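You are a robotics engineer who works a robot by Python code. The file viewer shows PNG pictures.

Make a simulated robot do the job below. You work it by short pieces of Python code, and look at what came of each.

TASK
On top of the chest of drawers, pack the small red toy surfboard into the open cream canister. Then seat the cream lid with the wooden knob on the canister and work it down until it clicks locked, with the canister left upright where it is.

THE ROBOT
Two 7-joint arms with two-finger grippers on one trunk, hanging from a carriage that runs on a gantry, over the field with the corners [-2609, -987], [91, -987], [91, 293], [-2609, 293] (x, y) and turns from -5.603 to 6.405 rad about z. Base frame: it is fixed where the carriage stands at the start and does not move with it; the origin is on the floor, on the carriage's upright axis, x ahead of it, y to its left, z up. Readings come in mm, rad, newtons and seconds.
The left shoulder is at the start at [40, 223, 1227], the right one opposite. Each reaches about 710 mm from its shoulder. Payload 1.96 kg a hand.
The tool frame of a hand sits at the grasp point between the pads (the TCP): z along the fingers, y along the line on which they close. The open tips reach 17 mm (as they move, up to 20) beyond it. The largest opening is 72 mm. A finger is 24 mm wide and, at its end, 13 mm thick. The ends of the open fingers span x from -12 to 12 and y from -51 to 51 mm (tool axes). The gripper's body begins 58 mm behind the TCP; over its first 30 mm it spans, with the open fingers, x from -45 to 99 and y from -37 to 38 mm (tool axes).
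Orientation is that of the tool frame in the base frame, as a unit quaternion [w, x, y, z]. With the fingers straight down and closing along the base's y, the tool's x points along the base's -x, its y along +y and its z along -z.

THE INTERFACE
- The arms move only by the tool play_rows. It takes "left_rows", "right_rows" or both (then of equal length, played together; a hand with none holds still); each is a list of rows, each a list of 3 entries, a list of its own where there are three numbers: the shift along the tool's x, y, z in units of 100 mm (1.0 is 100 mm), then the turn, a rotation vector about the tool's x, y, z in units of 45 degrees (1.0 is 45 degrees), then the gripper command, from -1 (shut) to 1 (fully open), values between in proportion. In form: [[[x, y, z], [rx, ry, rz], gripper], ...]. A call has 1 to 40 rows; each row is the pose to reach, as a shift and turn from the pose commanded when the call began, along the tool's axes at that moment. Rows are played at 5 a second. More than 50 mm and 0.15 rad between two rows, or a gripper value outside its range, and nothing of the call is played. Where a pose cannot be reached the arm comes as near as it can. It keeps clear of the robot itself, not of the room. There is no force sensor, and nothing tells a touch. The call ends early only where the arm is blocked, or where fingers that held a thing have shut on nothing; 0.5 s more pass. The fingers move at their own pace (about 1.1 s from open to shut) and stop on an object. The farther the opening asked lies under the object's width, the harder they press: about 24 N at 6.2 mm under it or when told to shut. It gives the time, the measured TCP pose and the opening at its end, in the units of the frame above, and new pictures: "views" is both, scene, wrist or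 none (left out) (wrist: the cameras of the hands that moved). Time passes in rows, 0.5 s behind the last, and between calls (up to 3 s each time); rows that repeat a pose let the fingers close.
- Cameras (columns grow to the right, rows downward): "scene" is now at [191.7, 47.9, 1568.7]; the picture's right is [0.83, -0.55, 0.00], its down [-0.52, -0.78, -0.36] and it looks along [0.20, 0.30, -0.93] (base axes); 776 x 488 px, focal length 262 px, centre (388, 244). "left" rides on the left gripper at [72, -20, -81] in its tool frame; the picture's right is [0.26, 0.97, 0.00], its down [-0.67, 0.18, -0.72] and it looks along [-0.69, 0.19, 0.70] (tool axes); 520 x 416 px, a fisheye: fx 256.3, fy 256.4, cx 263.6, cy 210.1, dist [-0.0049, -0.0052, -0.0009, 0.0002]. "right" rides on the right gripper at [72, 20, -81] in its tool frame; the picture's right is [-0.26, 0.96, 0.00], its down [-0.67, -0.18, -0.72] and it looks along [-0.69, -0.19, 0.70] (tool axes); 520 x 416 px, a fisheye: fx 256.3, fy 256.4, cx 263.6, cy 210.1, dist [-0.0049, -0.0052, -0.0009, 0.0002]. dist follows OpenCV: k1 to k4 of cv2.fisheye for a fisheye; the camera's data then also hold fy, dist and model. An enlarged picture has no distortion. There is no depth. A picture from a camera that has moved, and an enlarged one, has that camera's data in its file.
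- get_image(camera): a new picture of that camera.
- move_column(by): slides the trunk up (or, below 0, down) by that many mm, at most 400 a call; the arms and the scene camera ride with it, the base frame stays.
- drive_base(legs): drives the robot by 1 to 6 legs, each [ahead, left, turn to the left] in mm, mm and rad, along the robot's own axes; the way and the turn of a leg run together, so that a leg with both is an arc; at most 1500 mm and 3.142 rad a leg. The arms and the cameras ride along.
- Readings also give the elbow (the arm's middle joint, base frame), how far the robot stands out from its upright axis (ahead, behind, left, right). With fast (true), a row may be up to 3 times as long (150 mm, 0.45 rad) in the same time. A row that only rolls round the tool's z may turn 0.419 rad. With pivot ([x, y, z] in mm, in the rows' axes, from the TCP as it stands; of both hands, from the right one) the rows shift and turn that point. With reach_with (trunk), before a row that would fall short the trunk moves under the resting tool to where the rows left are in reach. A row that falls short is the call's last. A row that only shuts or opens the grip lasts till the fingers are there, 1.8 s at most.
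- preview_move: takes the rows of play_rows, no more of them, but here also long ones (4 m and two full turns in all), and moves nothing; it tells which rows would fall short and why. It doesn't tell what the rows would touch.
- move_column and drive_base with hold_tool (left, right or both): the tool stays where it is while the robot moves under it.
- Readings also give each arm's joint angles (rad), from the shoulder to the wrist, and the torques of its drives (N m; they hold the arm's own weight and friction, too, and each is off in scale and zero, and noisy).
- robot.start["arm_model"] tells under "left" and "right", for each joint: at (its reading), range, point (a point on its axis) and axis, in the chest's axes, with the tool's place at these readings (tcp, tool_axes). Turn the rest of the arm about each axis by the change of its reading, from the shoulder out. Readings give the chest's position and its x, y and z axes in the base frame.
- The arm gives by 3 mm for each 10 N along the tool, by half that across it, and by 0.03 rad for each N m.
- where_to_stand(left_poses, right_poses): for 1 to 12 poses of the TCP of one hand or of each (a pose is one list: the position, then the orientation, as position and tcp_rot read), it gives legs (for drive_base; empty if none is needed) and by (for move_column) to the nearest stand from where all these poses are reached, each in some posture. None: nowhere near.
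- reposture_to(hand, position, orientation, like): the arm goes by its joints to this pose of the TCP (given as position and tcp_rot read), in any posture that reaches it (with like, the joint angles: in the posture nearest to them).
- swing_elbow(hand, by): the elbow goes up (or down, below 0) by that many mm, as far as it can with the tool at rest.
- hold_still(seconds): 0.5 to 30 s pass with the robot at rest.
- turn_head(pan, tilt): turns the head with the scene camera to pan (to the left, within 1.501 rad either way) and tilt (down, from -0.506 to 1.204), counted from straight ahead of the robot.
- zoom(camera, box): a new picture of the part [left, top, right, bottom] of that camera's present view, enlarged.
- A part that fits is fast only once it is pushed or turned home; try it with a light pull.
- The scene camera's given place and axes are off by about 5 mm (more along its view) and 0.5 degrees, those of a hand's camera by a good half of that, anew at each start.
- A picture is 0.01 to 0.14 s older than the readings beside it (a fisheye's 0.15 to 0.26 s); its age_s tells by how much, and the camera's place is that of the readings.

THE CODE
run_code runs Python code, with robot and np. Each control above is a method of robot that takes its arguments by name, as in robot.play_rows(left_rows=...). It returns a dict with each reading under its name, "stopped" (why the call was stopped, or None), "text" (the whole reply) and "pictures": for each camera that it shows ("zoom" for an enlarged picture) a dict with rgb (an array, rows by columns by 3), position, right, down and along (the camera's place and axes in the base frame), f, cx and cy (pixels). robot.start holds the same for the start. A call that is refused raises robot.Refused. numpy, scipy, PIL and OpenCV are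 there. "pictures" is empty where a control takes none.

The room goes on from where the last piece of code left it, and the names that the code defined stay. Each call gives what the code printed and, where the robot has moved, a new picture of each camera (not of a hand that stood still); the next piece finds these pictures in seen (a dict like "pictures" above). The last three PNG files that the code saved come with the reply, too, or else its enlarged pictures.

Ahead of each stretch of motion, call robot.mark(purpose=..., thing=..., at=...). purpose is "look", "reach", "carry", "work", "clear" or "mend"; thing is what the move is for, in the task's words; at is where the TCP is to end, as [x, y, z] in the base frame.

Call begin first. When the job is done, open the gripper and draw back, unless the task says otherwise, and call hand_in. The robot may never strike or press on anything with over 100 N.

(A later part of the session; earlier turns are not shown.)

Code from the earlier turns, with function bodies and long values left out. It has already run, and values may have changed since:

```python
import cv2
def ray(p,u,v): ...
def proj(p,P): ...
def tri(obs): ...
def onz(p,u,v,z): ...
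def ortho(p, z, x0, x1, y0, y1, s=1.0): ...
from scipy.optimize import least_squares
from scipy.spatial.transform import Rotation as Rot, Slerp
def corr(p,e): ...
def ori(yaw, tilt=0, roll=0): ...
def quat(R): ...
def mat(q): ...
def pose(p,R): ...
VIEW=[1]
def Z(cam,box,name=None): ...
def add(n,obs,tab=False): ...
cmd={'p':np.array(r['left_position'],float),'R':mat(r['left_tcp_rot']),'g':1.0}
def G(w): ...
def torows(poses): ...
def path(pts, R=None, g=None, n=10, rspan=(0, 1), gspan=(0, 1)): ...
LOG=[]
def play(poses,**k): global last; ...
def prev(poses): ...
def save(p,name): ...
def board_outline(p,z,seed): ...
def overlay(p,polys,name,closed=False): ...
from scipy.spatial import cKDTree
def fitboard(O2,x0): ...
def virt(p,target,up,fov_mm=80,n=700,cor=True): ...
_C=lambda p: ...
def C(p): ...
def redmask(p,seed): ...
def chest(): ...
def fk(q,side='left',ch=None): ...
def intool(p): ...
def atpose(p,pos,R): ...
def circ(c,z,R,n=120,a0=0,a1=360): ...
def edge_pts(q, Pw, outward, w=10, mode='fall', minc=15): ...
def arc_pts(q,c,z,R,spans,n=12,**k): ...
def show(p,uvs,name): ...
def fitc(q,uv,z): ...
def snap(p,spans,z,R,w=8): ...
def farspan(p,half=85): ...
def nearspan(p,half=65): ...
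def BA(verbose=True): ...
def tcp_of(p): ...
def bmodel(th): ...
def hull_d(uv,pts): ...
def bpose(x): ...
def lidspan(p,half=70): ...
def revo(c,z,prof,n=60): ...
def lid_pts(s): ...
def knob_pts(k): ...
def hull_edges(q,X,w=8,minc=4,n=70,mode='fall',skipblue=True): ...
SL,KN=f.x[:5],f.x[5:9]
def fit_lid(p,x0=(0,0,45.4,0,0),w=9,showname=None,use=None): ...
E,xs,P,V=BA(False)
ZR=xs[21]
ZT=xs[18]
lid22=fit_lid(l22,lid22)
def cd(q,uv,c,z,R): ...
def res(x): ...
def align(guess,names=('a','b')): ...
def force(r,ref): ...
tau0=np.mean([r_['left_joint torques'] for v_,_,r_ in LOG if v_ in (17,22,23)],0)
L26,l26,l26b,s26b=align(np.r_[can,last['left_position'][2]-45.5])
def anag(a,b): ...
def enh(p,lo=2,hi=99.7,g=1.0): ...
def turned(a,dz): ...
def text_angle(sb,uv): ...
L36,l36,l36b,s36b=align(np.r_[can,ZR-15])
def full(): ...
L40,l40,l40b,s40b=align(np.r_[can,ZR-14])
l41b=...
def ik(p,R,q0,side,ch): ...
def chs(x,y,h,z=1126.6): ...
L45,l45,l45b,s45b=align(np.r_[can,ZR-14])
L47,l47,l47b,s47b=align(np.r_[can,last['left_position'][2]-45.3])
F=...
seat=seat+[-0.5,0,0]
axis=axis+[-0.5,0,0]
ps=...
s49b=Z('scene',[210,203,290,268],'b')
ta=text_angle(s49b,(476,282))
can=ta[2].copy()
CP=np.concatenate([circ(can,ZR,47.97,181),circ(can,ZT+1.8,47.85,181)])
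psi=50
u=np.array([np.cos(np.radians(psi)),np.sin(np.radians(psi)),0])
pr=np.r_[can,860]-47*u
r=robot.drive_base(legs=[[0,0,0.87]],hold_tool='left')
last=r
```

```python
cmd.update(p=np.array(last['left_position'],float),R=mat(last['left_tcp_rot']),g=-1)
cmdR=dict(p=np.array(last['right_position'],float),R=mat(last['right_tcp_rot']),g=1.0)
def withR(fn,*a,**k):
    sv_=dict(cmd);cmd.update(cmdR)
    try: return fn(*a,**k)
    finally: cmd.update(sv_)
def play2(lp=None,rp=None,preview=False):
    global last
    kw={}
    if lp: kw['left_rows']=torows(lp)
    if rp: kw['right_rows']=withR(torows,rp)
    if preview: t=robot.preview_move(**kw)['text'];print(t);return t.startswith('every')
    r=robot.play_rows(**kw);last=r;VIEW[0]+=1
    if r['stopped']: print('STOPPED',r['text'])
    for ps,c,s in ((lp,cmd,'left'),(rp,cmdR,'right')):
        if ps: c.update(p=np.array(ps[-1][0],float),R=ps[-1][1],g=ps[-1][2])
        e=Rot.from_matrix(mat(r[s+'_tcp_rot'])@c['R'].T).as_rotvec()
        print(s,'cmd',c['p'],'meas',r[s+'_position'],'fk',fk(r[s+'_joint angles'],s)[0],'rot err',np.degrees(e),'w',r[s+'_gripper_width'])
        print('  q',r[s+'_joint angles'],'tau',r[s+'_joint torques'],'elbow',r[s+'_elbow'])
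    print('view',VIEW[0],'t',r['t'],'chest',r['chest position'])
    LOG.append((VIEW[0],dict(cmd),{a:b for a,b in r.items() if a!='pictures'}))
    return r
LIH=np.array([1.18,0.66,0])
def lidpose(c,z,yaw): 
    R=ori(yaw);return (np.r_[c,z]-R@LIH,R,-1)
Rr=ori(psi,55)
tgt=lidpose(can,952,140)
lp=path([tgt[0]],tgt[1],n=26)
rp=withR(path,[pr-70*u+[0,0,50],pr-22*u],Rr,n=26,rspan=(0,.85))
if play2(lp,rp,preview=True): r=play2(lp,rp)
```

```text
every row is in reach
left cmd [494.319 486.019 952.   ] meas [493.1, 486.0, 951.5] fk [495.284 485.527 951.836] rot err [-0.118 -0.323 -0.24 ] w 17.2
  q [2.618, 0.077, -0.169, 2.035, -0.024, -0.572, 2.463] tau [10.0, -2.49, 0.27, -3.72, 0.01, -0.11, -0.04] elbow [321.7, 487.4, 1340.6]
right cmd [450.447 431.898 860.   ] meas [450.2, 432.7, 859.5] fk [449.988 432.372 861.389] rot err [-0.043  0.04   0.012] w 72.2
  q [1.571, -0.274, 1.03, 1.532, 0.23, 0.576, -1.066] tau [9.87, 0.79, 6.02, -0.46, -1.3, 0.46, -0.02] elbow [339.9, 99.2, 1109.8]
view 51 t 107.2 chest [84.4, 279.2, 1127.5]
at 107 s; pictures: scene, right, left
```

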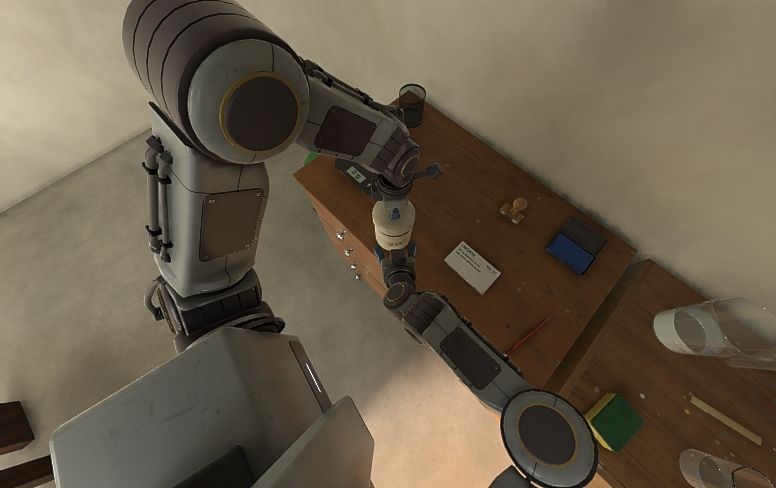

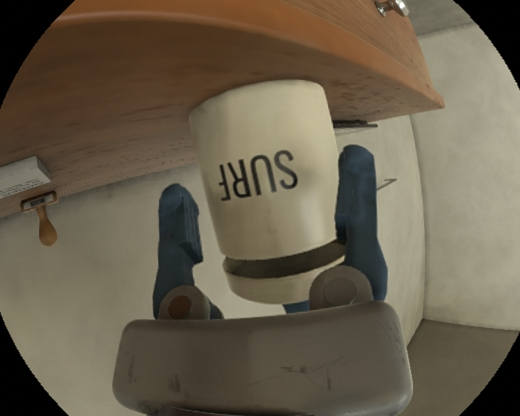

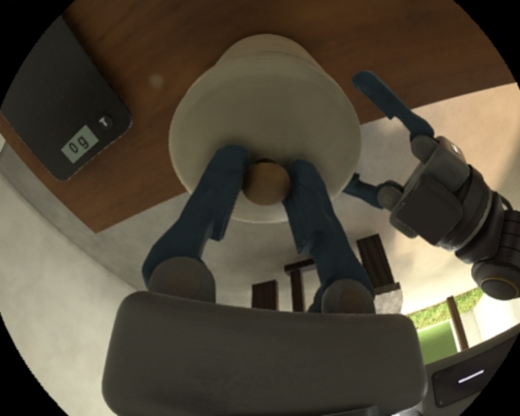

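```python
r51=Z('right',[175,70,365,310],'a');r51b=Z('right',[212,225,352,312]);save(enh(r51b,g=.6),'b');s51=Z('scene',[350,190,440,270],'c')
l51=Z('left',[135,20,395,270]);l51b=Z('left',[180,20,350,130])
```

```text
at 107 s; pictures: a.png, b.png, c.png
```

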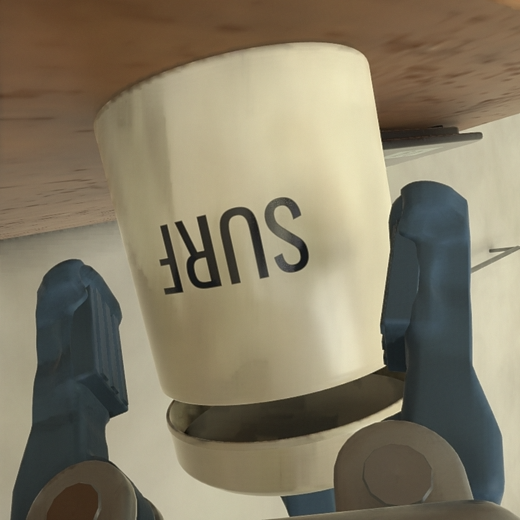

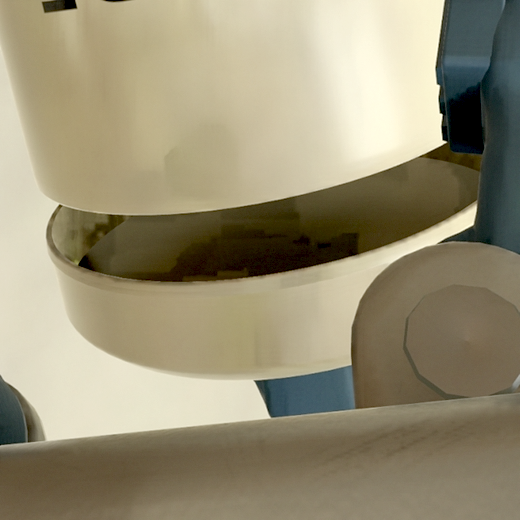

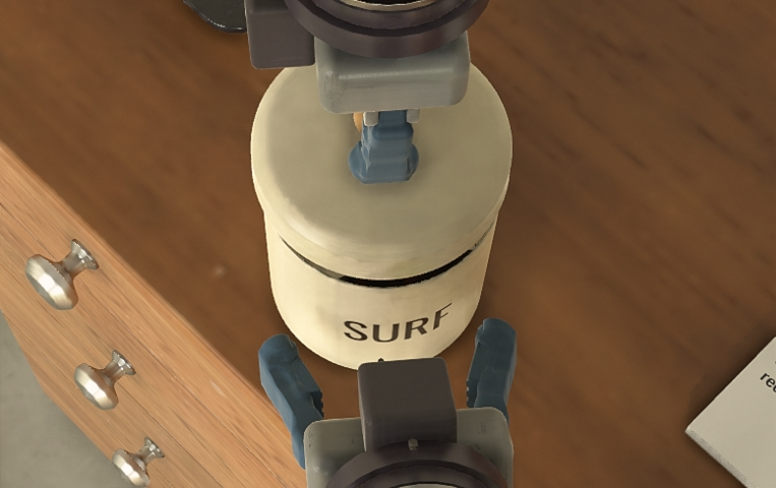

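```python
def pv(p): 
    q=corr(p,E[p['cam']]);q['cam']='virt';return q
def cdist(q,uv,c,z,R):
    a=proj(q,circ(c,z,R,721));T=cKDTree(a);uv=np.array(uv,float);_,i=T.query(uv);i=np.clip(i,1,719)
    t=a[i+1]-a[i-1];t/=np.linalg.norm(t,axis=1)[:,None];d=uv-a[i];return t[:,0]*d[:,1]-t[:,1]*d[:,0]
man_r=[(94,125),(120,225),(150,348),(370,65),(381,130),(387,190),(150,78),(250,49),(320,42)]
man_rim=[(70,207),(130,215),(200,212),(300,195),(380,170),(440,148)]
man_lo=[(46,235),(49,218)]                      # lid outer lower edge
man_li=[(52,235),(80,266),(130,278),(190,281),(260,276),(350,257),(430,229),(470,204)]   # inner lower edge
man_top=[(70,318),(150,371),(230,380),(330,370)]
man_in=[(81,264),(90,247),(120,222),(425,157),(455,163),(478,170)]
Rl=mat(last['left_tcp_rot']);li=fit_lid(l51,lid22,use=lambda u,v:v>195);L0=np.array(last['left_position'])+Rl@li[:3];tp=np.array(last['left_position'],float)
qs=pv(s51)
s_l=[t for t in hull_edges(qs,lid_pts(SL)+L0,n=140,w=12,skipblue=False,minc=10) if 85<t[1]<200]
s_c=[t for t in hull_edges(qs,CP,n=140,w=12,minc=10) if 225<t[1]<360 and not 350<t[0]<450]
ql=atpose(l51b,tp,Rl);LH=proj(ql,lid_pts(SL)+L0);l_c=[t for t in hull_edges(ql,CP,n=160,w=14,minc=3) if hull_d(LH,[t])[0]>8]
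def res(x,full_=False):
    L=L0+x[:3];a=corr(qs,np.r_[x[3:6],0,0,0]);e=np.r_[x[6:9],x[9:12]/1000];b=corr(pv(r51),e);b2=corr(pv(r51b),e)
    c=atpose(l51b,tp+x[:3]+x[14:17],Rot.from_rotvec(x[17:20]/1000).as_matrix()@Rl)
    o=[hull_d(proj(a,lid_pts(SL)+L),s_l)/1.2,hull_d(proj(a,CP),s_c)/1.2,hull_d(proj(c,CP),l_c)/1.2,hull_d(proj(b,CP),man_r),cdist(b2,man_rim,can,ZR-.3,47.9),
       cdist(b2,man_lo,L,L[2],50.1),cdist(b2,man_li,L,L[2],x[12]),hull_d(proj(b2,lid_pts(SL)+L),man_top)/1.5,cdist(b2,man_in,L,L[2]+x[13],x[12])/1.5,x[3:6]/1.5,x[6:9]/2,x[9:12]/4,x[14:17]/.3,x[17:20]/1.5]
    return o if full_ else np.concatenate(o)
x0=np.zeros(20)+1e-3;x0[12]=48.7;x0[13]=14.5
f=least_squares(res,x0,loss='soft_l1',diff_step=None);x=f.x;print(x);print([np.abs(o).mean().round(2) for o in res(x,True)])
L51=L0+x[:3];print('lid-can',L51-np.r_[can,ZR],'inner R',x[12],'underside depth',x[13])
eR=np.r_[x[6:9],x[9:12]/1000];b2=corr(pv(r51b),eR)
b2['rgb']=enh(r51b,g=.5);overlay(b2,[circ(can,ZR,47.9),circ(L51,L51[2],x[12]),circ(L51,L51[2]+x[13],x[12])],'a');show(s51,[s_l,s_c],'b')
print('right cam shift',b2['position']-pv(r51b)['position'])
```

```text
lid base centre in tool [ 1.138  0.65  44.169] tilt deg [ 0.091 -0.238] rms px 0.20088651385603384 39 16
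[ 1.455  1.577 -0.572 -0.017  0.077  1.333 -0.018 -0.174  0.624  0.083
 -0.601  5.    48.804 14.941 -0.245  0.171 -0.042  0.157  0.529 -0.013]
[np.float64(0.22), np.float64(0.21), np.float64(0.14), np.float64(1.14), np.float64(0.71), np.float64(0.47), np.float64(0.62), np.float64(0.57), np.float64(0.74), np.float64(0.32), np.float64(0.14), np.float64(0.47), np.float64(0.51), np.float64(0.16)]
lid-can [ 0.454  1.499 11.939] inner R 48.80389214812381 underside depth 14.940865667726827
right cam shift [ 0.486  0.422 -0.066]
at 107 s; pictures: a.png, b.png
```

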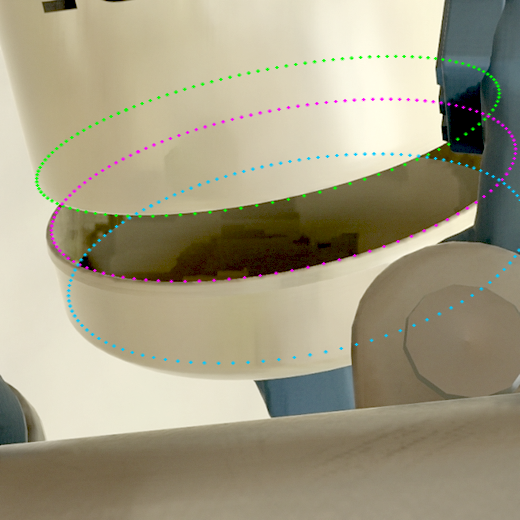

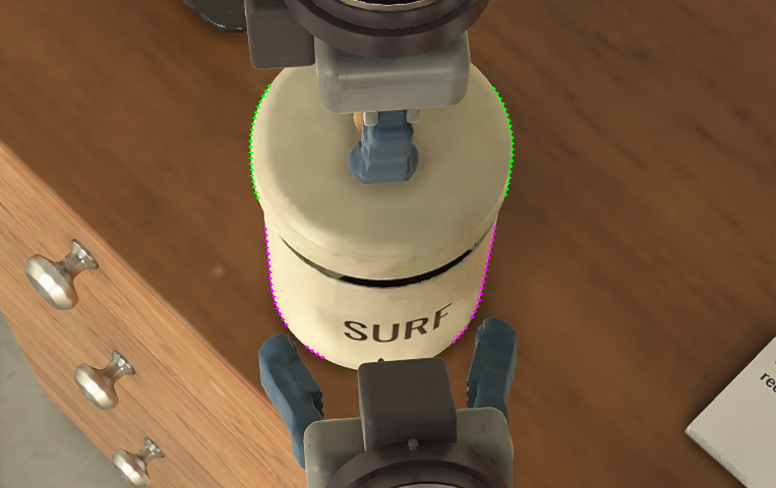

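```python
tauL=np.array(last['left_joint torques']);tauR=np.array(last['right_joint torques'])
def force2(side,ref):
    p,R,pts,ax=fk(last[side+'_joint angles'],side);J=np.array([np.cross(a,p-o)/1000 for a,o in zip(ax,pts)])
    return -np.linalg.lstsq(J,np.array(last[side+'_joint torques'])-ref,rcond=None)[0]
cL=can+[-0.45,-1.4];zseat=952-11.94-14.4
robot.mark(purpose='work',thing='cream lid with the wooden knob',at=lidpose(cL,zseat,140)[0].tolist())
nrm=np.array([-u[1],u[0],0])
lp=[lidpose(cL,z,140) for z in (950,946,942.5,939.5,936.5,933.5)]
rp=withR(path,[cmdR['p']+17*u-0.5*nrm],n=6)
r=play2(lp,rp);F=force2('left',tauL);print(F,force2('right',tauR))
if F[2]<7 and not r['stopped']:
    lp=[lidpose(cL,z,140) for z in (931,927.5,zseat-1,zseat-2.5)]
    rp=withR(path,[cmdR['p']+5*u],n=4)
    r=play2(lp,rp);print(force2('left',tauL),force2('right',tauR))
r53=Z('right',[140,50,390,310],'a');l53=Z('left',[290,50,450,230],'b');s53=Z('scene',[350,190,440,270],'c')
```

```text
left cmd [493.869 484.619 933.5  ] meas [494.6, 485.3, 933.1] fk [494.493 484.232 933.669] rot err [-0.118 -0.323 -0.24 ] w 17.2
  q [2.564, 0.084, -0.162, 2.035, -0.024, -0.518, 2.463] tau [9.64, -2.14, 0.13, -3.42, -0.02, 0.05, -0.06] elbow [331.2, 484.6, 1329.0]
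right cmd [461.757 444.599 860.   ] meas [461.3, 446.1, 860.5] fk [462.571 443.669 860.477] rot err [-0.043  0.04   0.012] w 72.2
  q [1.51, -0.293, 1.082, 1.428, 0.26, 0.531, -1.138] tau [10.27, -0.35, 6.02, -0.47, -1.42, 0.38, 0.05] elbow [336.4, 105.8, 1097.2]
view 52 t 108.9 chest [84.3, 278.7, 1127.1]
[-0.032 -0.265  1.366] [-0.81  -2.713  0.682]
left cmd [493.869 484.619 923.16 ] meas [495.0, 483.7, 926.1] fk [493.899 483.575 926.111] rot err [-0.078 -0.215 -0.24 ] w 17.2
  q [2.539, 0.087, -0.157, 2.032, -0.023, -0.501, 2.464] tau [7.44, -1.73, -0.19, -2.8, 0.09, 0.33, -0.11] elbow [338.6, 486.2, 1323.6]
right cmd [464.971 448.43  860.   ] meas [465.4, 449.0, 860.7] fk [466.499 446.891 861.293] rot err [-0.135 -0.003 -0.036] w 72.2
  q [1.508, -0.305, 1.084, 1.4, 0.262, 0.513, -1.138] tau [10.37, -0.7, 5.85, -0.85, -1.44, 0.31, 0.01] elbow [335.8, 106.3, 1098.7]
view 53 t 110.3 chest [84.5, 278.8, 1127.2]
[-1.515 -1.042  9.049] [-2.579 -5.029  2.228]
at 110 s; pictures: scene, right, left, a.png, b.png, c.png
```

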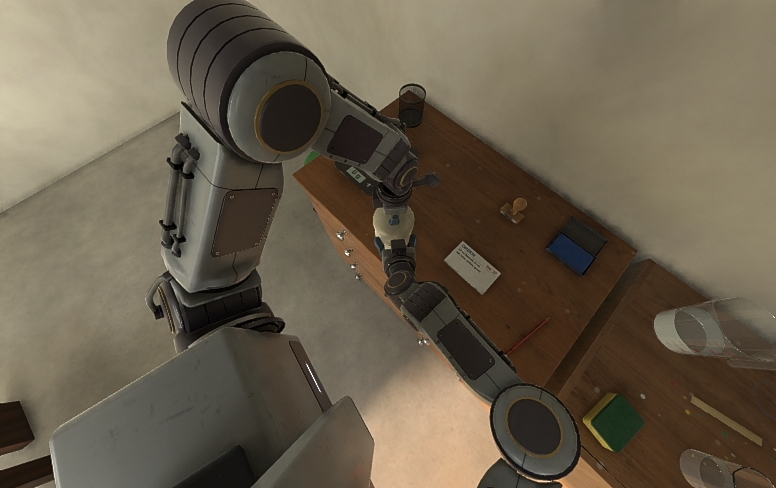

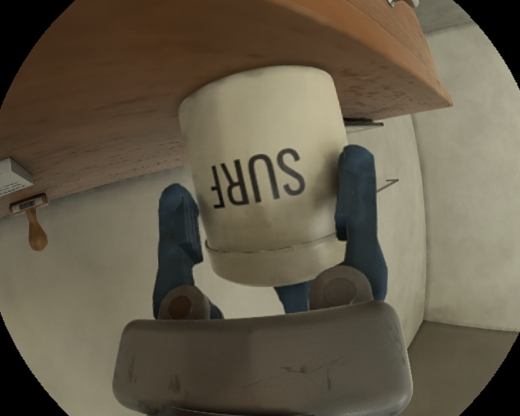

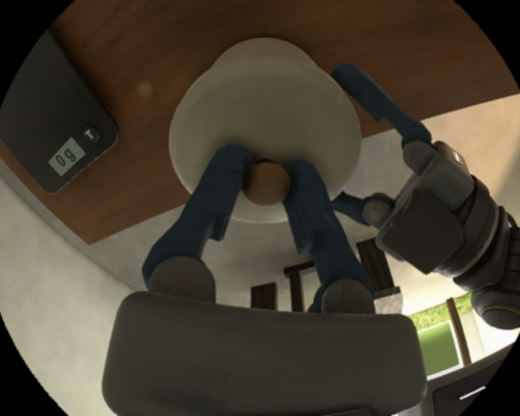

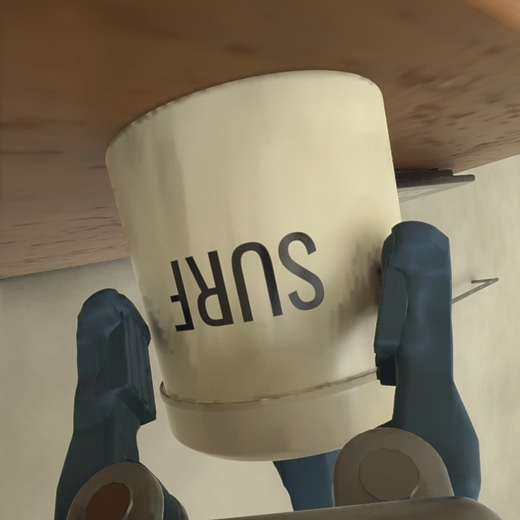

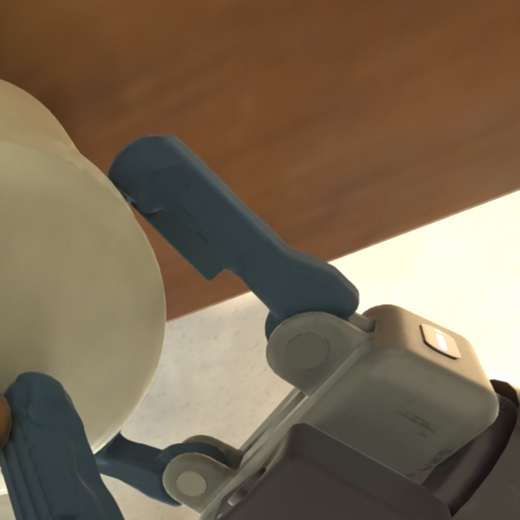

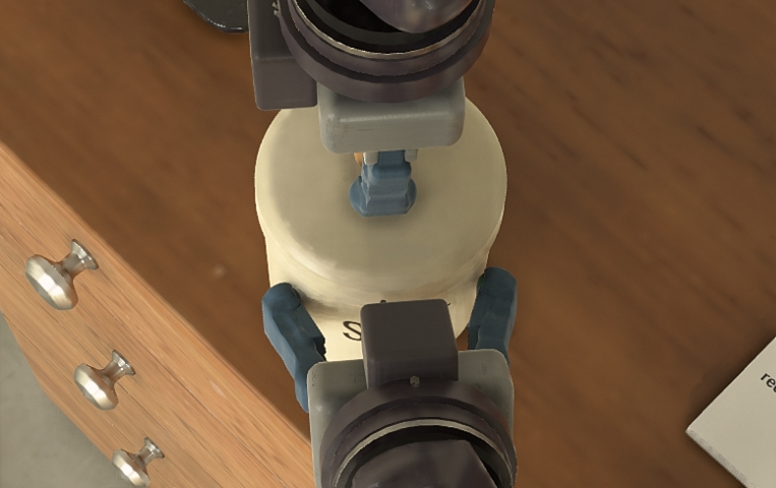

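```python
def turn_rows(y0,y1,dz0,dz1,n):
    out=[]
    for i in range(1,n+1):
        t=i/n;s=.5*t+.5*(3*t*t-2*t**3);out.append(lidpose(cL,zseat+dz0+(dz1-dz0)*t,y0+(y1-y0)*s))
    return out
pr2=cmdR['p']+0.8*u
lp=[lidpose(cL,zseat-3,140)]*2+turn_rows(140,80,-3,-3.3,9)
rp=[(pr2,cmdR['R'],G(68))]*len(lp)
r=play2(lp,rp);print(force2('left',tauL),force2('right',tauR))
r54=Z('right',[140,50,390,310],'a');save(anag(r53,r54),'b');s54=Z('scene',[350,190,440,270],'c')
```

```text
left cmd [495.204 484.403 922.36 ] meas [497.5, 485.6, 925.7] fk [498.552 485.793 928.9  ] rot err [-0.161  0.014  0.755] w 17.2
  q [2.503, -0.028, -0.276, 2.012, -0.215, -0.503, 1.497] tau [6.33, -1.5, -1.03, -2.02, 0.05, 0.04, -0.28] elbow [342.4, 456.6, 1323.8]
right cmd [465.485 449.042 860.   ] meas [467.6, 448.0, 861.4] fk [467.724 449.101 863.674] rot err [0.05  0.083 0.06 ] w 67.5
  q [1.506, -0.309, 1.082, 1.393, 0.26, 0.51, -1.136] tau [10.7, 0.55, 5.73, -0.77, -1.35, 0.34, 0.01] elbow [337.2, 110.5, 1099.2]
view 54 t 113.5 chest [85.3, 280.1, 1130.1]
[-0.381 -3.576 11.095] [-0.735 -0.411 -0.27 ]
at 113 s; pictures: scene, right, left, a.png, b.png, c.png
```

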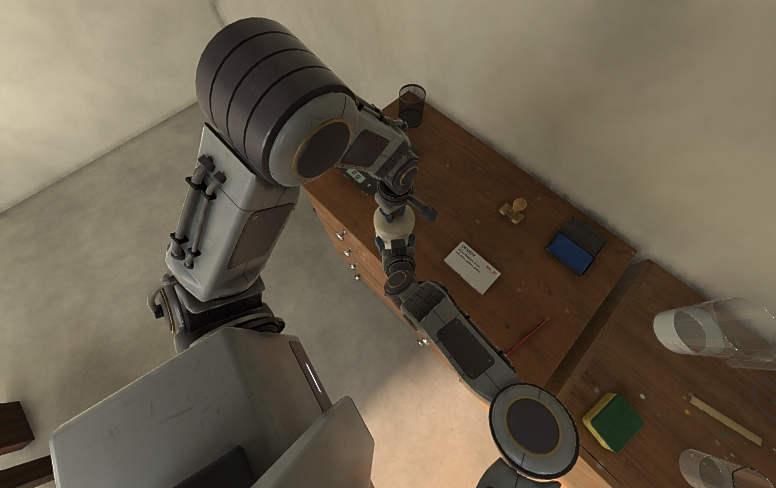

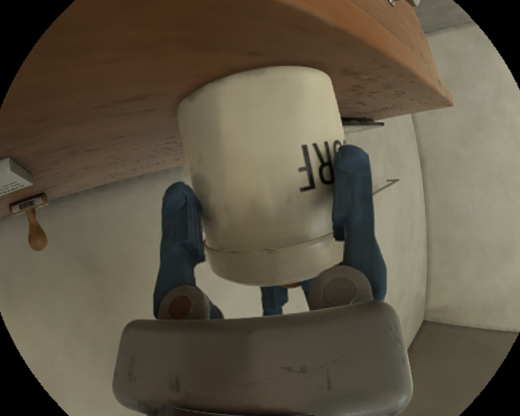

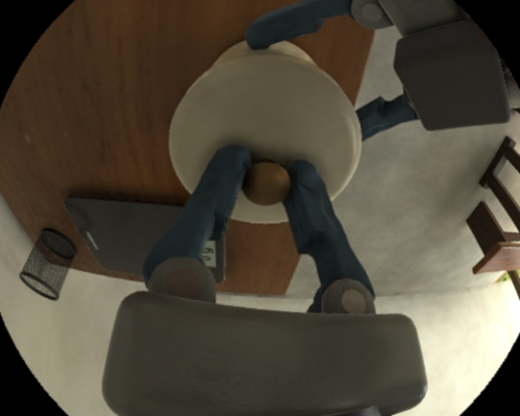

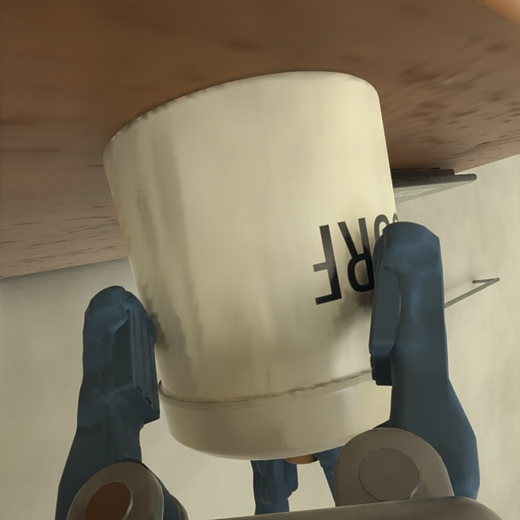

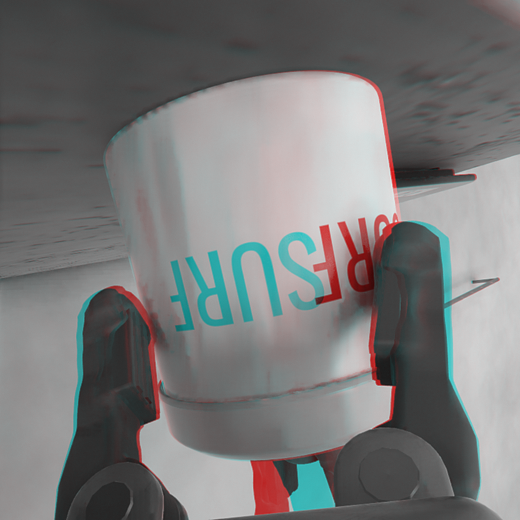

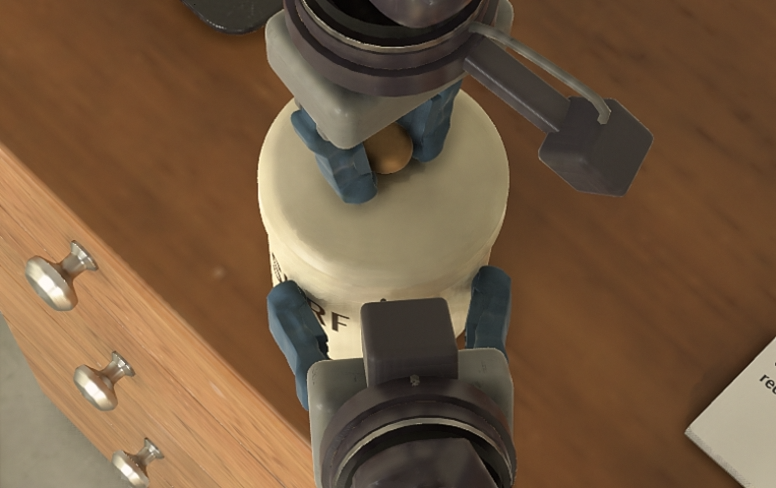

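```python
def rfit(p,edge,lo,show_=None):
    # canister centre and lid depth in the right camera
    q=corr(pv(p),eR)
    f=least_squares(lambda x:np.r_[hull_d(proj(q,CP+x),edge)],[.01,.01,.01]);dc=f.x
    g=least_squares(lambda x:np.r_[cdist(q,lo,can+dc[:2]+x[1:],ZR+dc[2]-x[0],50.1),x[1:]/.3],[14.5,.01,.01])
    return q,dc,g.x
def cyl_angle(q,c,uv):
    o,d=ray(q,*uv);oo=o[:2]-c;A=d[:2]@d[:2];B=oo@d[:2];t=(-B-np.sqrt(B*B-A*(oo@oo-48**2)))/A;X=o+t*d
    return np.degrees(np.arctan2(X[1]-c[1],X[0]-c[0])),X[2]
for p,edge,F_ in ((r53,[(106,160),(120,222),(135,280),(170,101),(250,76),(330,70),(384,100),(392,160),(399,210)],(184,257)),(r54,[(103,160),(117,222),(132,280),(170,101),(250,77),(330,71),(378,100),(387,160),(395,205)],(327,224))):
    q,dc,g=rfit(p,edge,[(165,398),(220,406),(300,398),(370,380)]);print(dc,g,cyl_angle(q,can+dc[:2],F_))
l54=Z('left',[215,0,315,100]);l54b=Z('left',[330,70,430,170]);save(np.concatenate([enh(l54,g=.6),enh(l54b,g=.6)],1),'a')
s54b=Z('scene',[368,222,422,256],'b')
```

```text
[ 0.356  0.125 -0.339] [12.063 -0.163  0.219] (np.float64(-109.58210901548107), np.float64(839.3616651703122))
[ 2.304 -0.262  0.471] [11.62  -0.33   0.502] (np.float64(-159.46264694968625), np.float64(840.3761428570876))
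at 113 s; pictures: a.png, b.png
```

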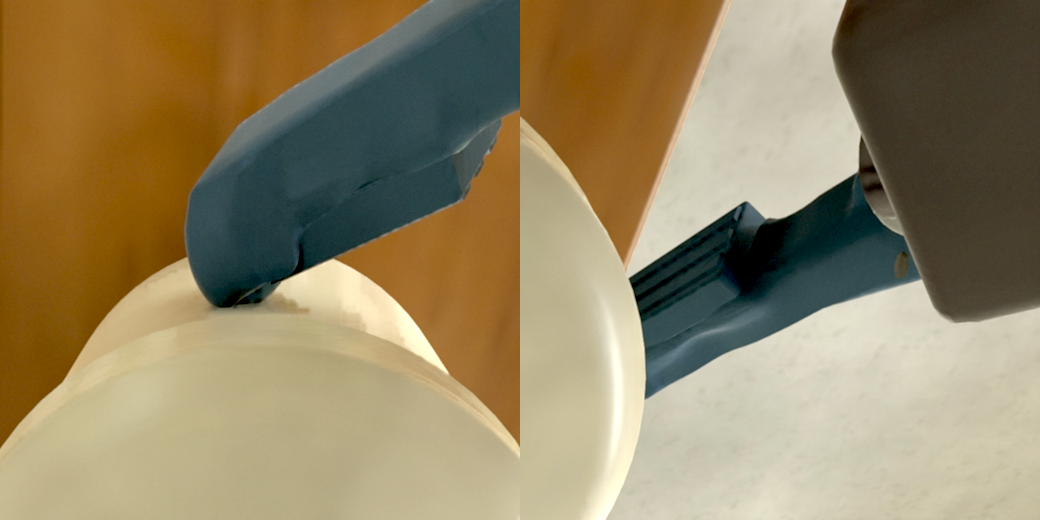

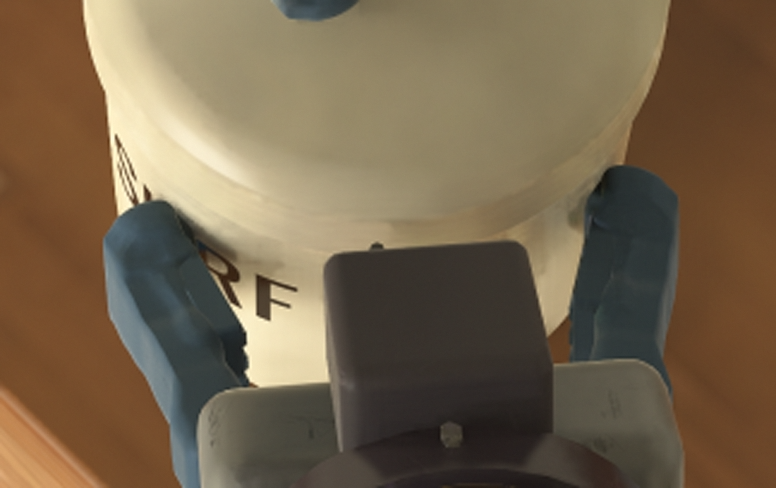

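```python
lp=turn_rows(80,160,-3.3,-3,12);rp=[(cmdR['p'],cmdR['R'],G(68))]*len(lp)
lp+=[lidpose(cL,zseat-3,160)]*3;rp+=[(cmdR['p']+k*u,cmdR['R'],G(68)) for k in (1,2.2,3)]
robot.mark(purpose='mend',thing='open cream canister',at=lp[-1][0].tolist())
if play2(lp,rp,preview=True):
    r=play2(lp,rp);print(force2('left',tauL),force2('right',tauR))
r55=Z('right',[140,50,390,310],'a');save(anag(r53,r55),'b');s55=Z('scene',[350,190,440,270],'c')
```

```text
every row is in reach
left cmd [493.466 484.379 922.66 ] meas [495.7, 487.2, 925.8] fk [494.681 486.656 927.176] rot err [ 0.     0.    -0.036] w 17.2
  q [2.538, 0.133, -0.119, 2.025, 0.047, -0.499, 2.787] tau [5.97, -1.09, 1.54, -1.24, -0.68, -0.16, 0.01] elbow [339.9, 492.1, 1324.2]
right cmd [467.414 451.341 860.   ] meas [466.8, 450.0, 861.4] fk [465.653 450.811 862.266] rot err [0.026 0.238 0.52 ] w 68.3
  q [1.504, -0.314, 1.079, 1.384, 0.255, 0.499, -1.141] tau [11.19, 0.7, 5.9, -2.79, -1.45, 1.0, 0.12] elbow [334.6, 110.3, 1098.9]
view 55 t 116.7 chest [83.7, 279.9, 1129.6]
[ 1.064  3.423 12.7  ] [-8.094 -7.122  3.678]
at 117 s; pictures: scene, left, a.png, b.png, c.png
```

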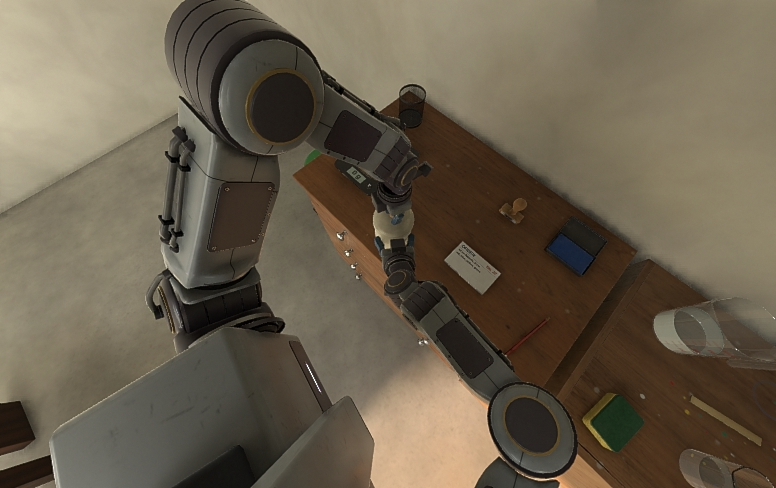

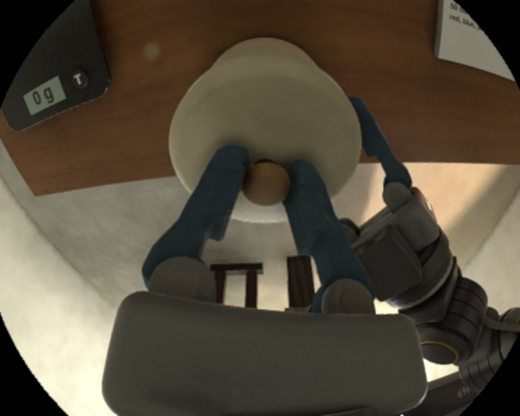

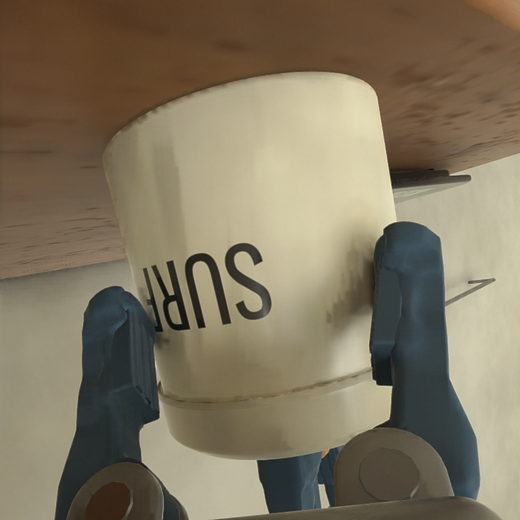

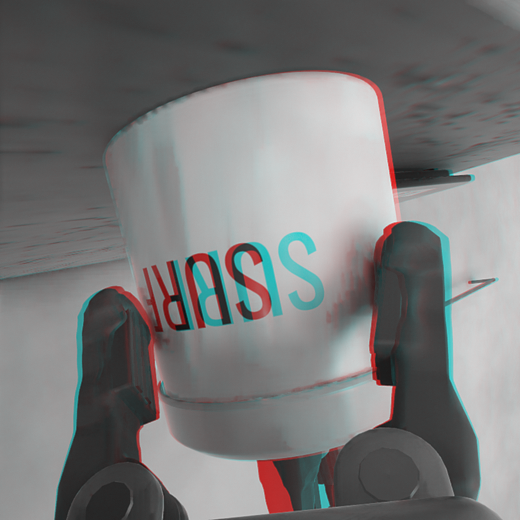

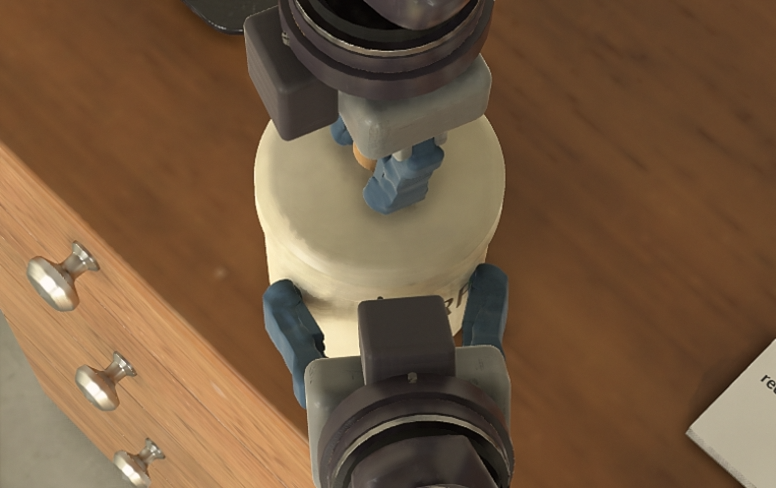

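```python
k55=Z('left',[235,150,297,212]);r55b=Z('right',[200,215,345,295])
robot.mark(purpose='work',thing='cream lid with the wooden knob',at=cmd['p'].tolist())
lp=turn_rows(160,110,-2.8,-2.5,8)
r=play2(lp);print(force2('left',tauL),force2('right',tauR))
r56=Z('right',[140,50,390,310]);save(anag(r55,r56),'a');k56=Z('left',[235,150,297,212]);r56b=Z('right',[200,215,345,295])
save(np.concatenate([enh(k55),enh(k56)],1),'b');save(np.concatenate([enh(r55b,g=2),enh(r56b,g=2)],1),'c')
```

```text
STOPPED t: 119.2
left_position: [497.8, 486.7, 924.6]
left_tcp_rot: [0.0, 0.824, -0.566, 0.002]
left_gripper_width: 17.2
left_joint angles: [2.524, 0.037, -0.215, 2.016, -0.112, -0.506, 1.988]
left_joint torques: [9.43, -1.4, -0.41, -3.01, -0.02, -0.14, -0.03]
left_elbow: [338.4, 472.9, 1324.6]
right_position: [468.0, 450.3, 861.4]
right_tcp_rot: [0.418, -0.374, 0.805, 0.193]
right_gripper_width: 68.8
right_joint angles: [1.508, -0.316, 1.086, 1.384, 0.271, 0.511, -1.131]
right_joint torques: [11.09, -0.83, 6.4, -0.88, -1.6, 0.37, 0.05]
right_elbow: [334.6, 110.3, 1098.9]
left joints allow a turn about the tool's z of: [5.236, -1.222]
trunk travel left (down, up): [-450.0, 390.0]
robot x, y, heading: [85.0, 280.9, -0.194]
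stands out: [447.0, 94.0, 329.0, 287.0]
chest position: [83.1, 280.7, 1126.4]
chest axes: [[0.9815, -0.1914, 0.0], [0.1914, 0.9815, -0.0001], [0.0, 0.0001, 1.0]]
head pan, tilt: [0.984, 1.197]
stopped in row 8 (right hand): the held thing left the tool; the commanded pose is now the measured one
left cmd [494.566 484.69  923.16 ] meas [497.8, 486.7, 924.6] fk [496.477 487.217 926.019] rot err [-0.131 -0.188  1.03 ] w 17.2
  q [2.524, 0.037, -0.215, 2.016, -0.112, -0.506, 1.988] tau [9.43, -1.4, -0.41, -3.01, -0.02, -0.14, -0.03] elbow [338.4, 472.9, 1324.6]
right cmd [467.414 451.341 860.   ] meas [468.0, 450.3, 861.4] fk [466.958 450.603 860.766] rot err [-0.201  0.025 -0.219] w 68.8
  q [1.508, -0.316, 1.086, 1.384, 0.271, 0.511, -1.131] tau [11.09, -0.83, 6.4, -0.88, -1.6, 0.37, 0.05] elbow [334.6, 110.3, 1098.9]
view 56 t 119.2 chest [83.1, 280.7, 1126.4]
[ 0.951 -1.524  1.5  ] [-2.125 -4.468  0.01 ]
at 119 s; pictures: scene, left, a.png, b.png, c.png
```

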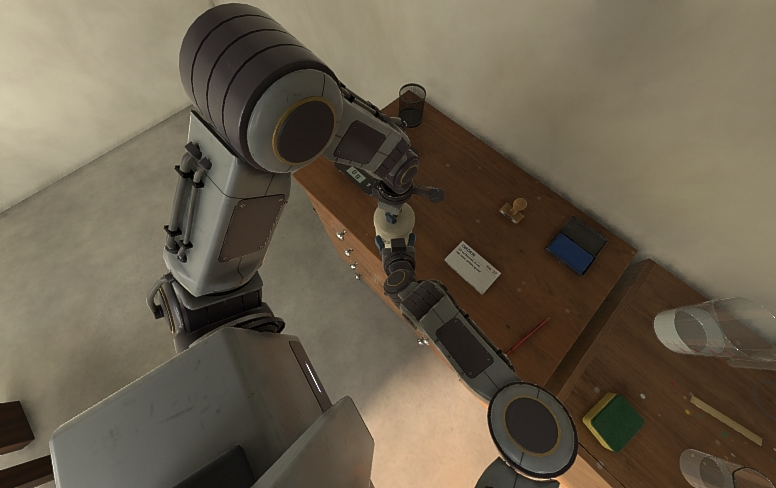

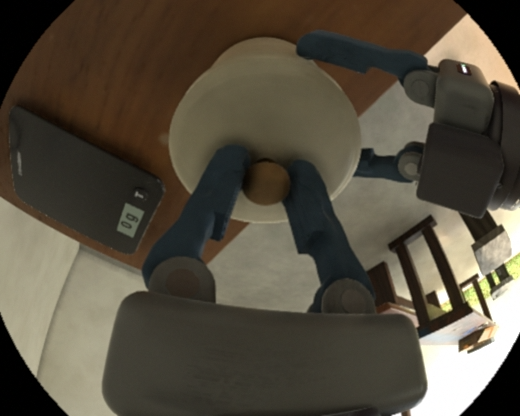

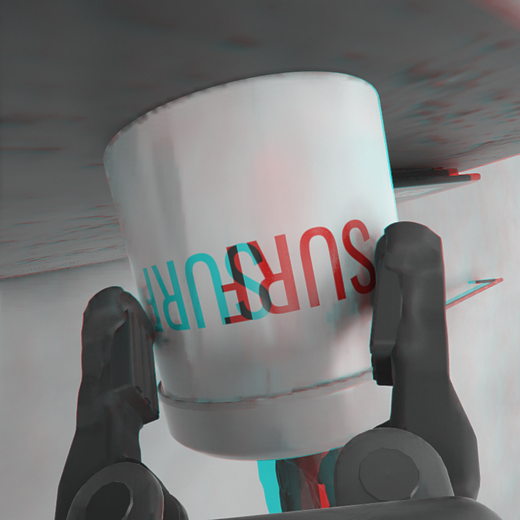

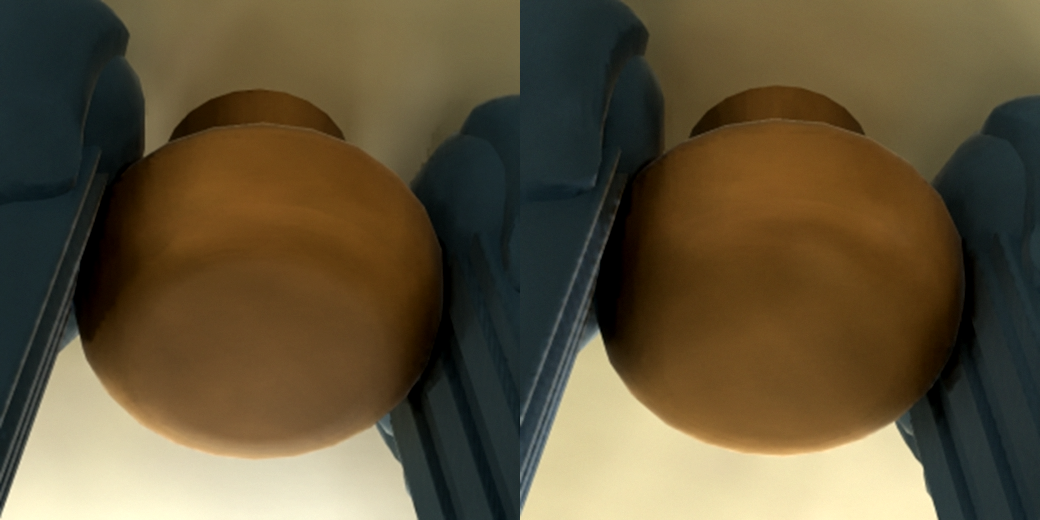

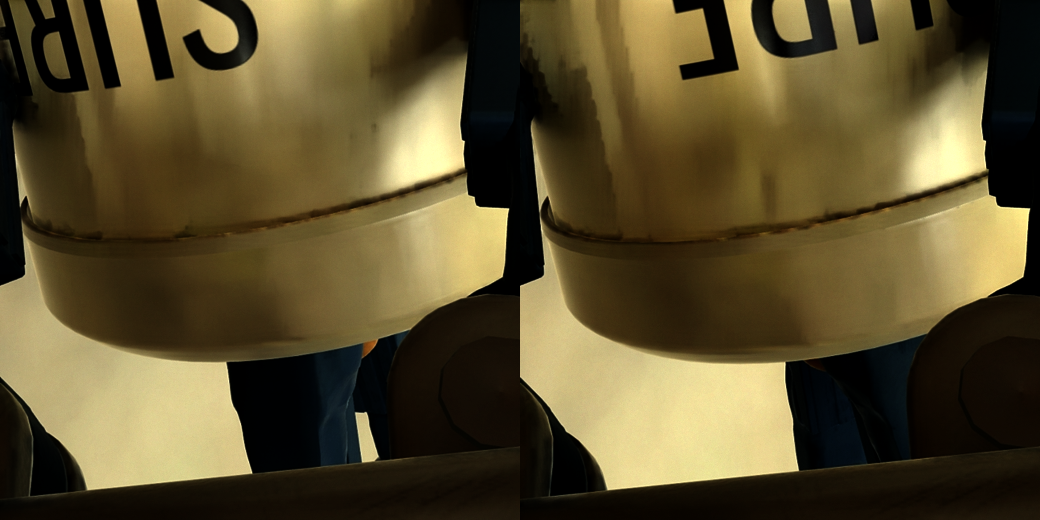

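```python
def resync():
    for c,s in ((cmd,'left'),(cmdR,'right')):
        c['p']=(np.array(last[s+'_position'])+fk(last[s+'_joint angles'],s)[0])/2;c['R']=mat(last[s+'_tcp_rot'])
resync()
def yaw_of(R): return np.degrees(np.arctan2(-R[1,0],-R[0,0]))
def spin(da,dz,n,shift=(0,0)):
    ax=cmd['p']+cmd['R']@LIH;out=[]
    for i in range(1,n+1):
        t=i/n;s=.6*t+.4*(3*t*t-2*t**3);Q=Rot.from_euler('z',da*s,degrees=True).as_matrix();k=min(1,t*n/2)
        out.append((ax+Q@(cmd['p']-ax)+np.r_[shift,dz]*k,Q@cmd['R'],-1))
    return out
def unwrap(p,c):
    q=corr(pv(p),eR);A,Zz=np.meshgrid(np.radians(np.arange(-195,-75,.25)),np.arange(863,833,-.25))
    X=np.stack([c[0]+48*np.cos(A).ravel(),c[1]+48*np.sin(A).ravel(),Zz.ravel()],1);uv=(proj(q,X)-.5).astype(np.float32)
    g=cv2.remap(p['rgb'][...,0],uv[:,0].reshape(A.shape),uv[:,1].reshape(A.shape),cv2.INTER_LINEAR).astype(np.float32);return g
U0=unwrap(r51,can)
def can_yaw(p):
    c=np.array(last['right_position'][:2])+46.5*u[:2];U=unwrap(p,c);best=[]
    for a0 in (130,200,270):
        T=U0[14:-14,a0:a0+110];m=cv2.matchTemplate(U,T,cv2.TM_CCOEFF_NORMED);_,mx,_,loc=cv2.minMaxLoc(m);best.append((round(mx,2),(loc[0]-a0)*.25-16.6))
    return max(best)
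print('canister heading',can_yaw(r56))
lp=spin(-80,0.3,12)
if play2(lp,preview=True):
    r=play2(lp);print(force2('left',tauL),force2('right',tauR))
r57=Z('right',[140,50,390,310]);save(anag(r56,r57),'a');print('canister heading',can_yaw(r57));save(np.concatenate([U0,unwrap(r57,can+[2,1])]).astype(np.uint8),'b')
```

```text
canister heading (0.97, -39.85)
every row is in reach
left cmd [498.297 485.663 925.61 ] meas [498.8, 485.3, 926.4] fk [497.582 486.472 926.401] rot err [0.037 0.095 0.073] w 17.2
  q [2.475, -0.101, -0.356, 1.997, -0.342, -0.51, 0.681] tau [9.03, -0.69, -1.1, -2.97, -0.45, -0.1, -0.14] elbow [338.7, 438.4, 1314.2]
right cmd [467.479 450.452 861.083] meas [467.8, 450.1, 861.5] fk [466.352 450.657 860.538] rot err [-0.066  0.027 -0.183] w 67.8
  q [1.506, -0.316, 1.086, 1.386, 0.271, 0.515, -1.129] tau [10.18, -0.85, 6.27, -0.71, -1.52, 0.22, 0.01] elbow [334.6, 110.3, 1098.9]
view 57 t 122.1 chest [83.2, 280.7, 1126.6]
[ 0.64  -2.99   2.594] [-2.296 -5.434  1.877]
canister heading (0.96, -41.35)
at 122 s; pictures: scene, left, a.png, b.png
```

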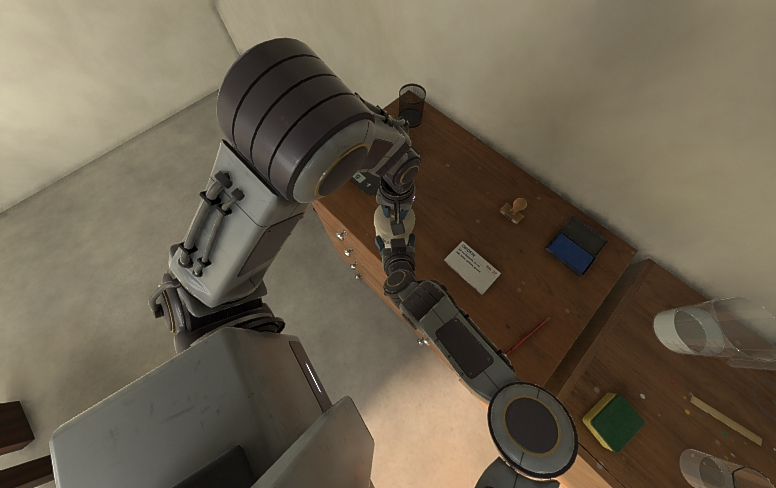

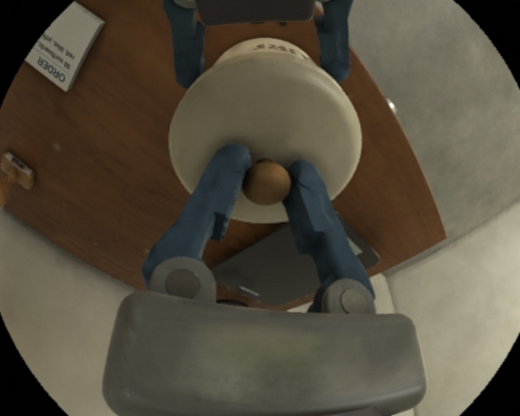

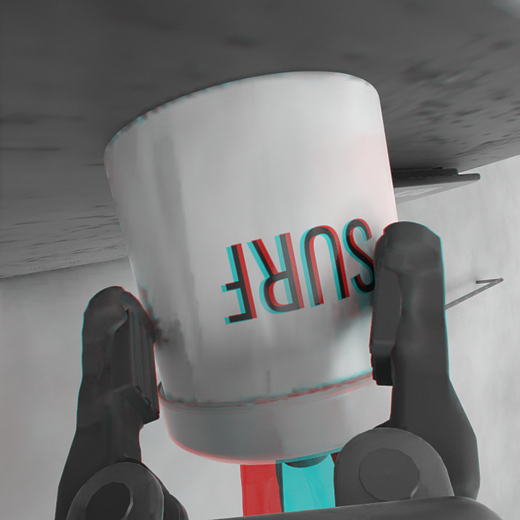

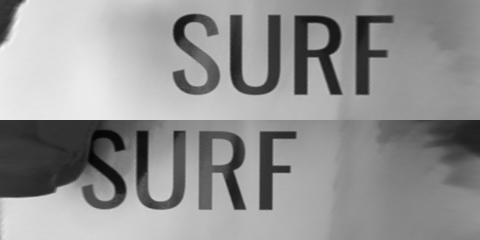

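```python
lp=spin(-80,-0.9,12)
if play2(lp,preview=True):
    r=play2(lp);print(force2('left',tauL),force2('right',tauR))
r58=Z('right',[140,50,390,310]);save(anag(r56,r58),'a');print('canister heading',can_yaw(r58))
```

```text
every row is in reach
left cmd [497.223 484.297 924.71 ] meas [498.6, 484.2, 926.2] fk [497.961 484.65  925.497] rot err [-0.056 -0.222  0.452] w 17.2
  q [2.438, -0.187, -0.44, 1.993, -0.473, -0.489, -0.66] tau [8.48, -1.04, -1.18, -1.73, -0.75, -0.95, -0.27] elbow [344.0, 419.9, 1307.5]
right cmd [467.479 450.452 861.083] meas [467.6, 449.2, 861.6] fk [466.253 449.403 860.248] rot err [ 0.072 -0.021 -0.39 ] w 68.1
  q [1.508, -0.314, 1.087, 1.391, 0.276, 0.518, -1.126] tau [10.99, -0.19, 6.57, -1.58, -1.91, 0.44, -0.07] elbow [334.6, 110.3, 1098.9]
view 58 t 125.0 chest [83.4, 280.5, 1126.3]
[ 4.767 -3.447  1.09 ] [-4.481 -5.951  1.091]
canister heading (0.64, -81.85)
at 125 s; pictures: scene, left, a.png
```

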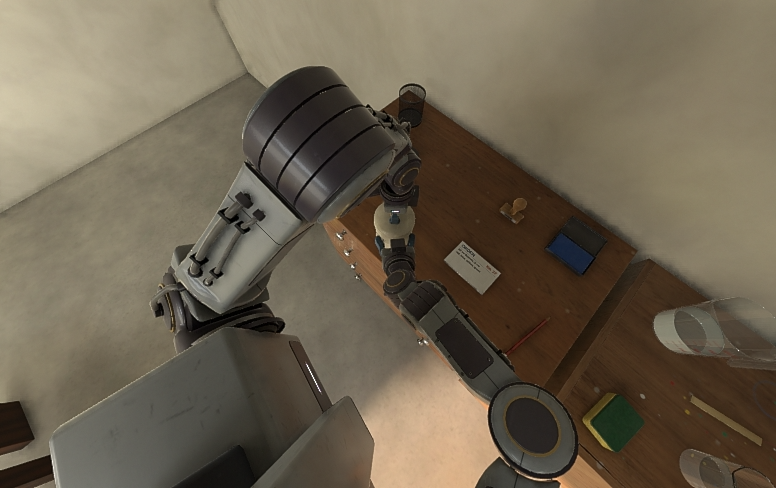

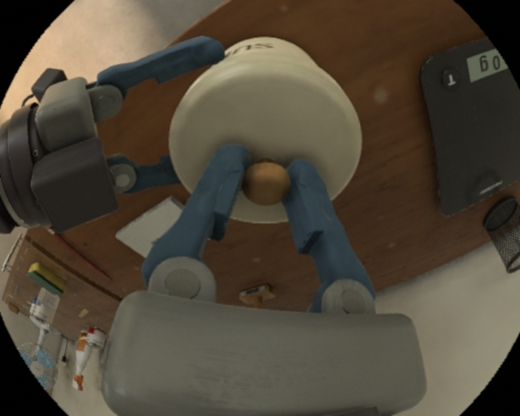

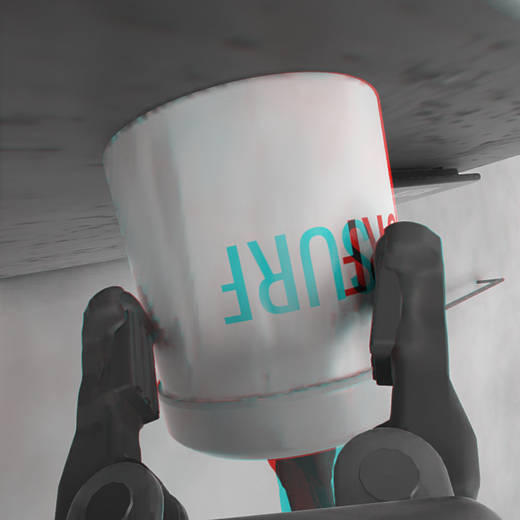

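```python
l58b=Z('left',[180,20,350,130])
lp=spin(-30,0.7,6,shift=(0.4,0))
if play2(lp,preview=True):
    r=play2(lp);print(force2('left',tauL),force2('right',tauR))
r59=Z('right',[140,50,390,310]);save(anag(r58,r59),'a');l59b=Z('left',[180,20,350,130]);save(anag(l58b,l59b),'b')
```

```text
every row is in reach
left cmd [496.924 484.336 925.41 ] meas [498.4, 484.6, 924.8] fk [496.695 485.083 925.648] rot err [-0.161 -0.164  0.004] w 17.2
  q [2.433, -0.201, -0.454, 1.997, -0.492, -0.482, -1.183] tau [10.22, -1.45, -1.51, -2.09, -0.66, -0.5, -0.19] elbow [343.8, 414.5, 1305.6]
right cmd [467.479 450.452 861.083] meas [467.5, 449.6, 861.6] fk [466.291 450.124 860.976] rot err [0. 0. 0.] w 68.1
  q [1.508, -0.314, 1.086, 1.388, 0.271, 0.513, -1.131] tau [10.9, 0.04, 6.32, -1.23, -1.48, 0.69, 0.06] elbow [334.6, 110.3, 1098.9]
view 59 t 126.7 chest [83.0, 280.7, 1126.8]
[ 4.998 -3.175 -3.987] [-2.831 -3.516  0.308]
at 127 s; pictures: scene, left, a.png, b.png
```

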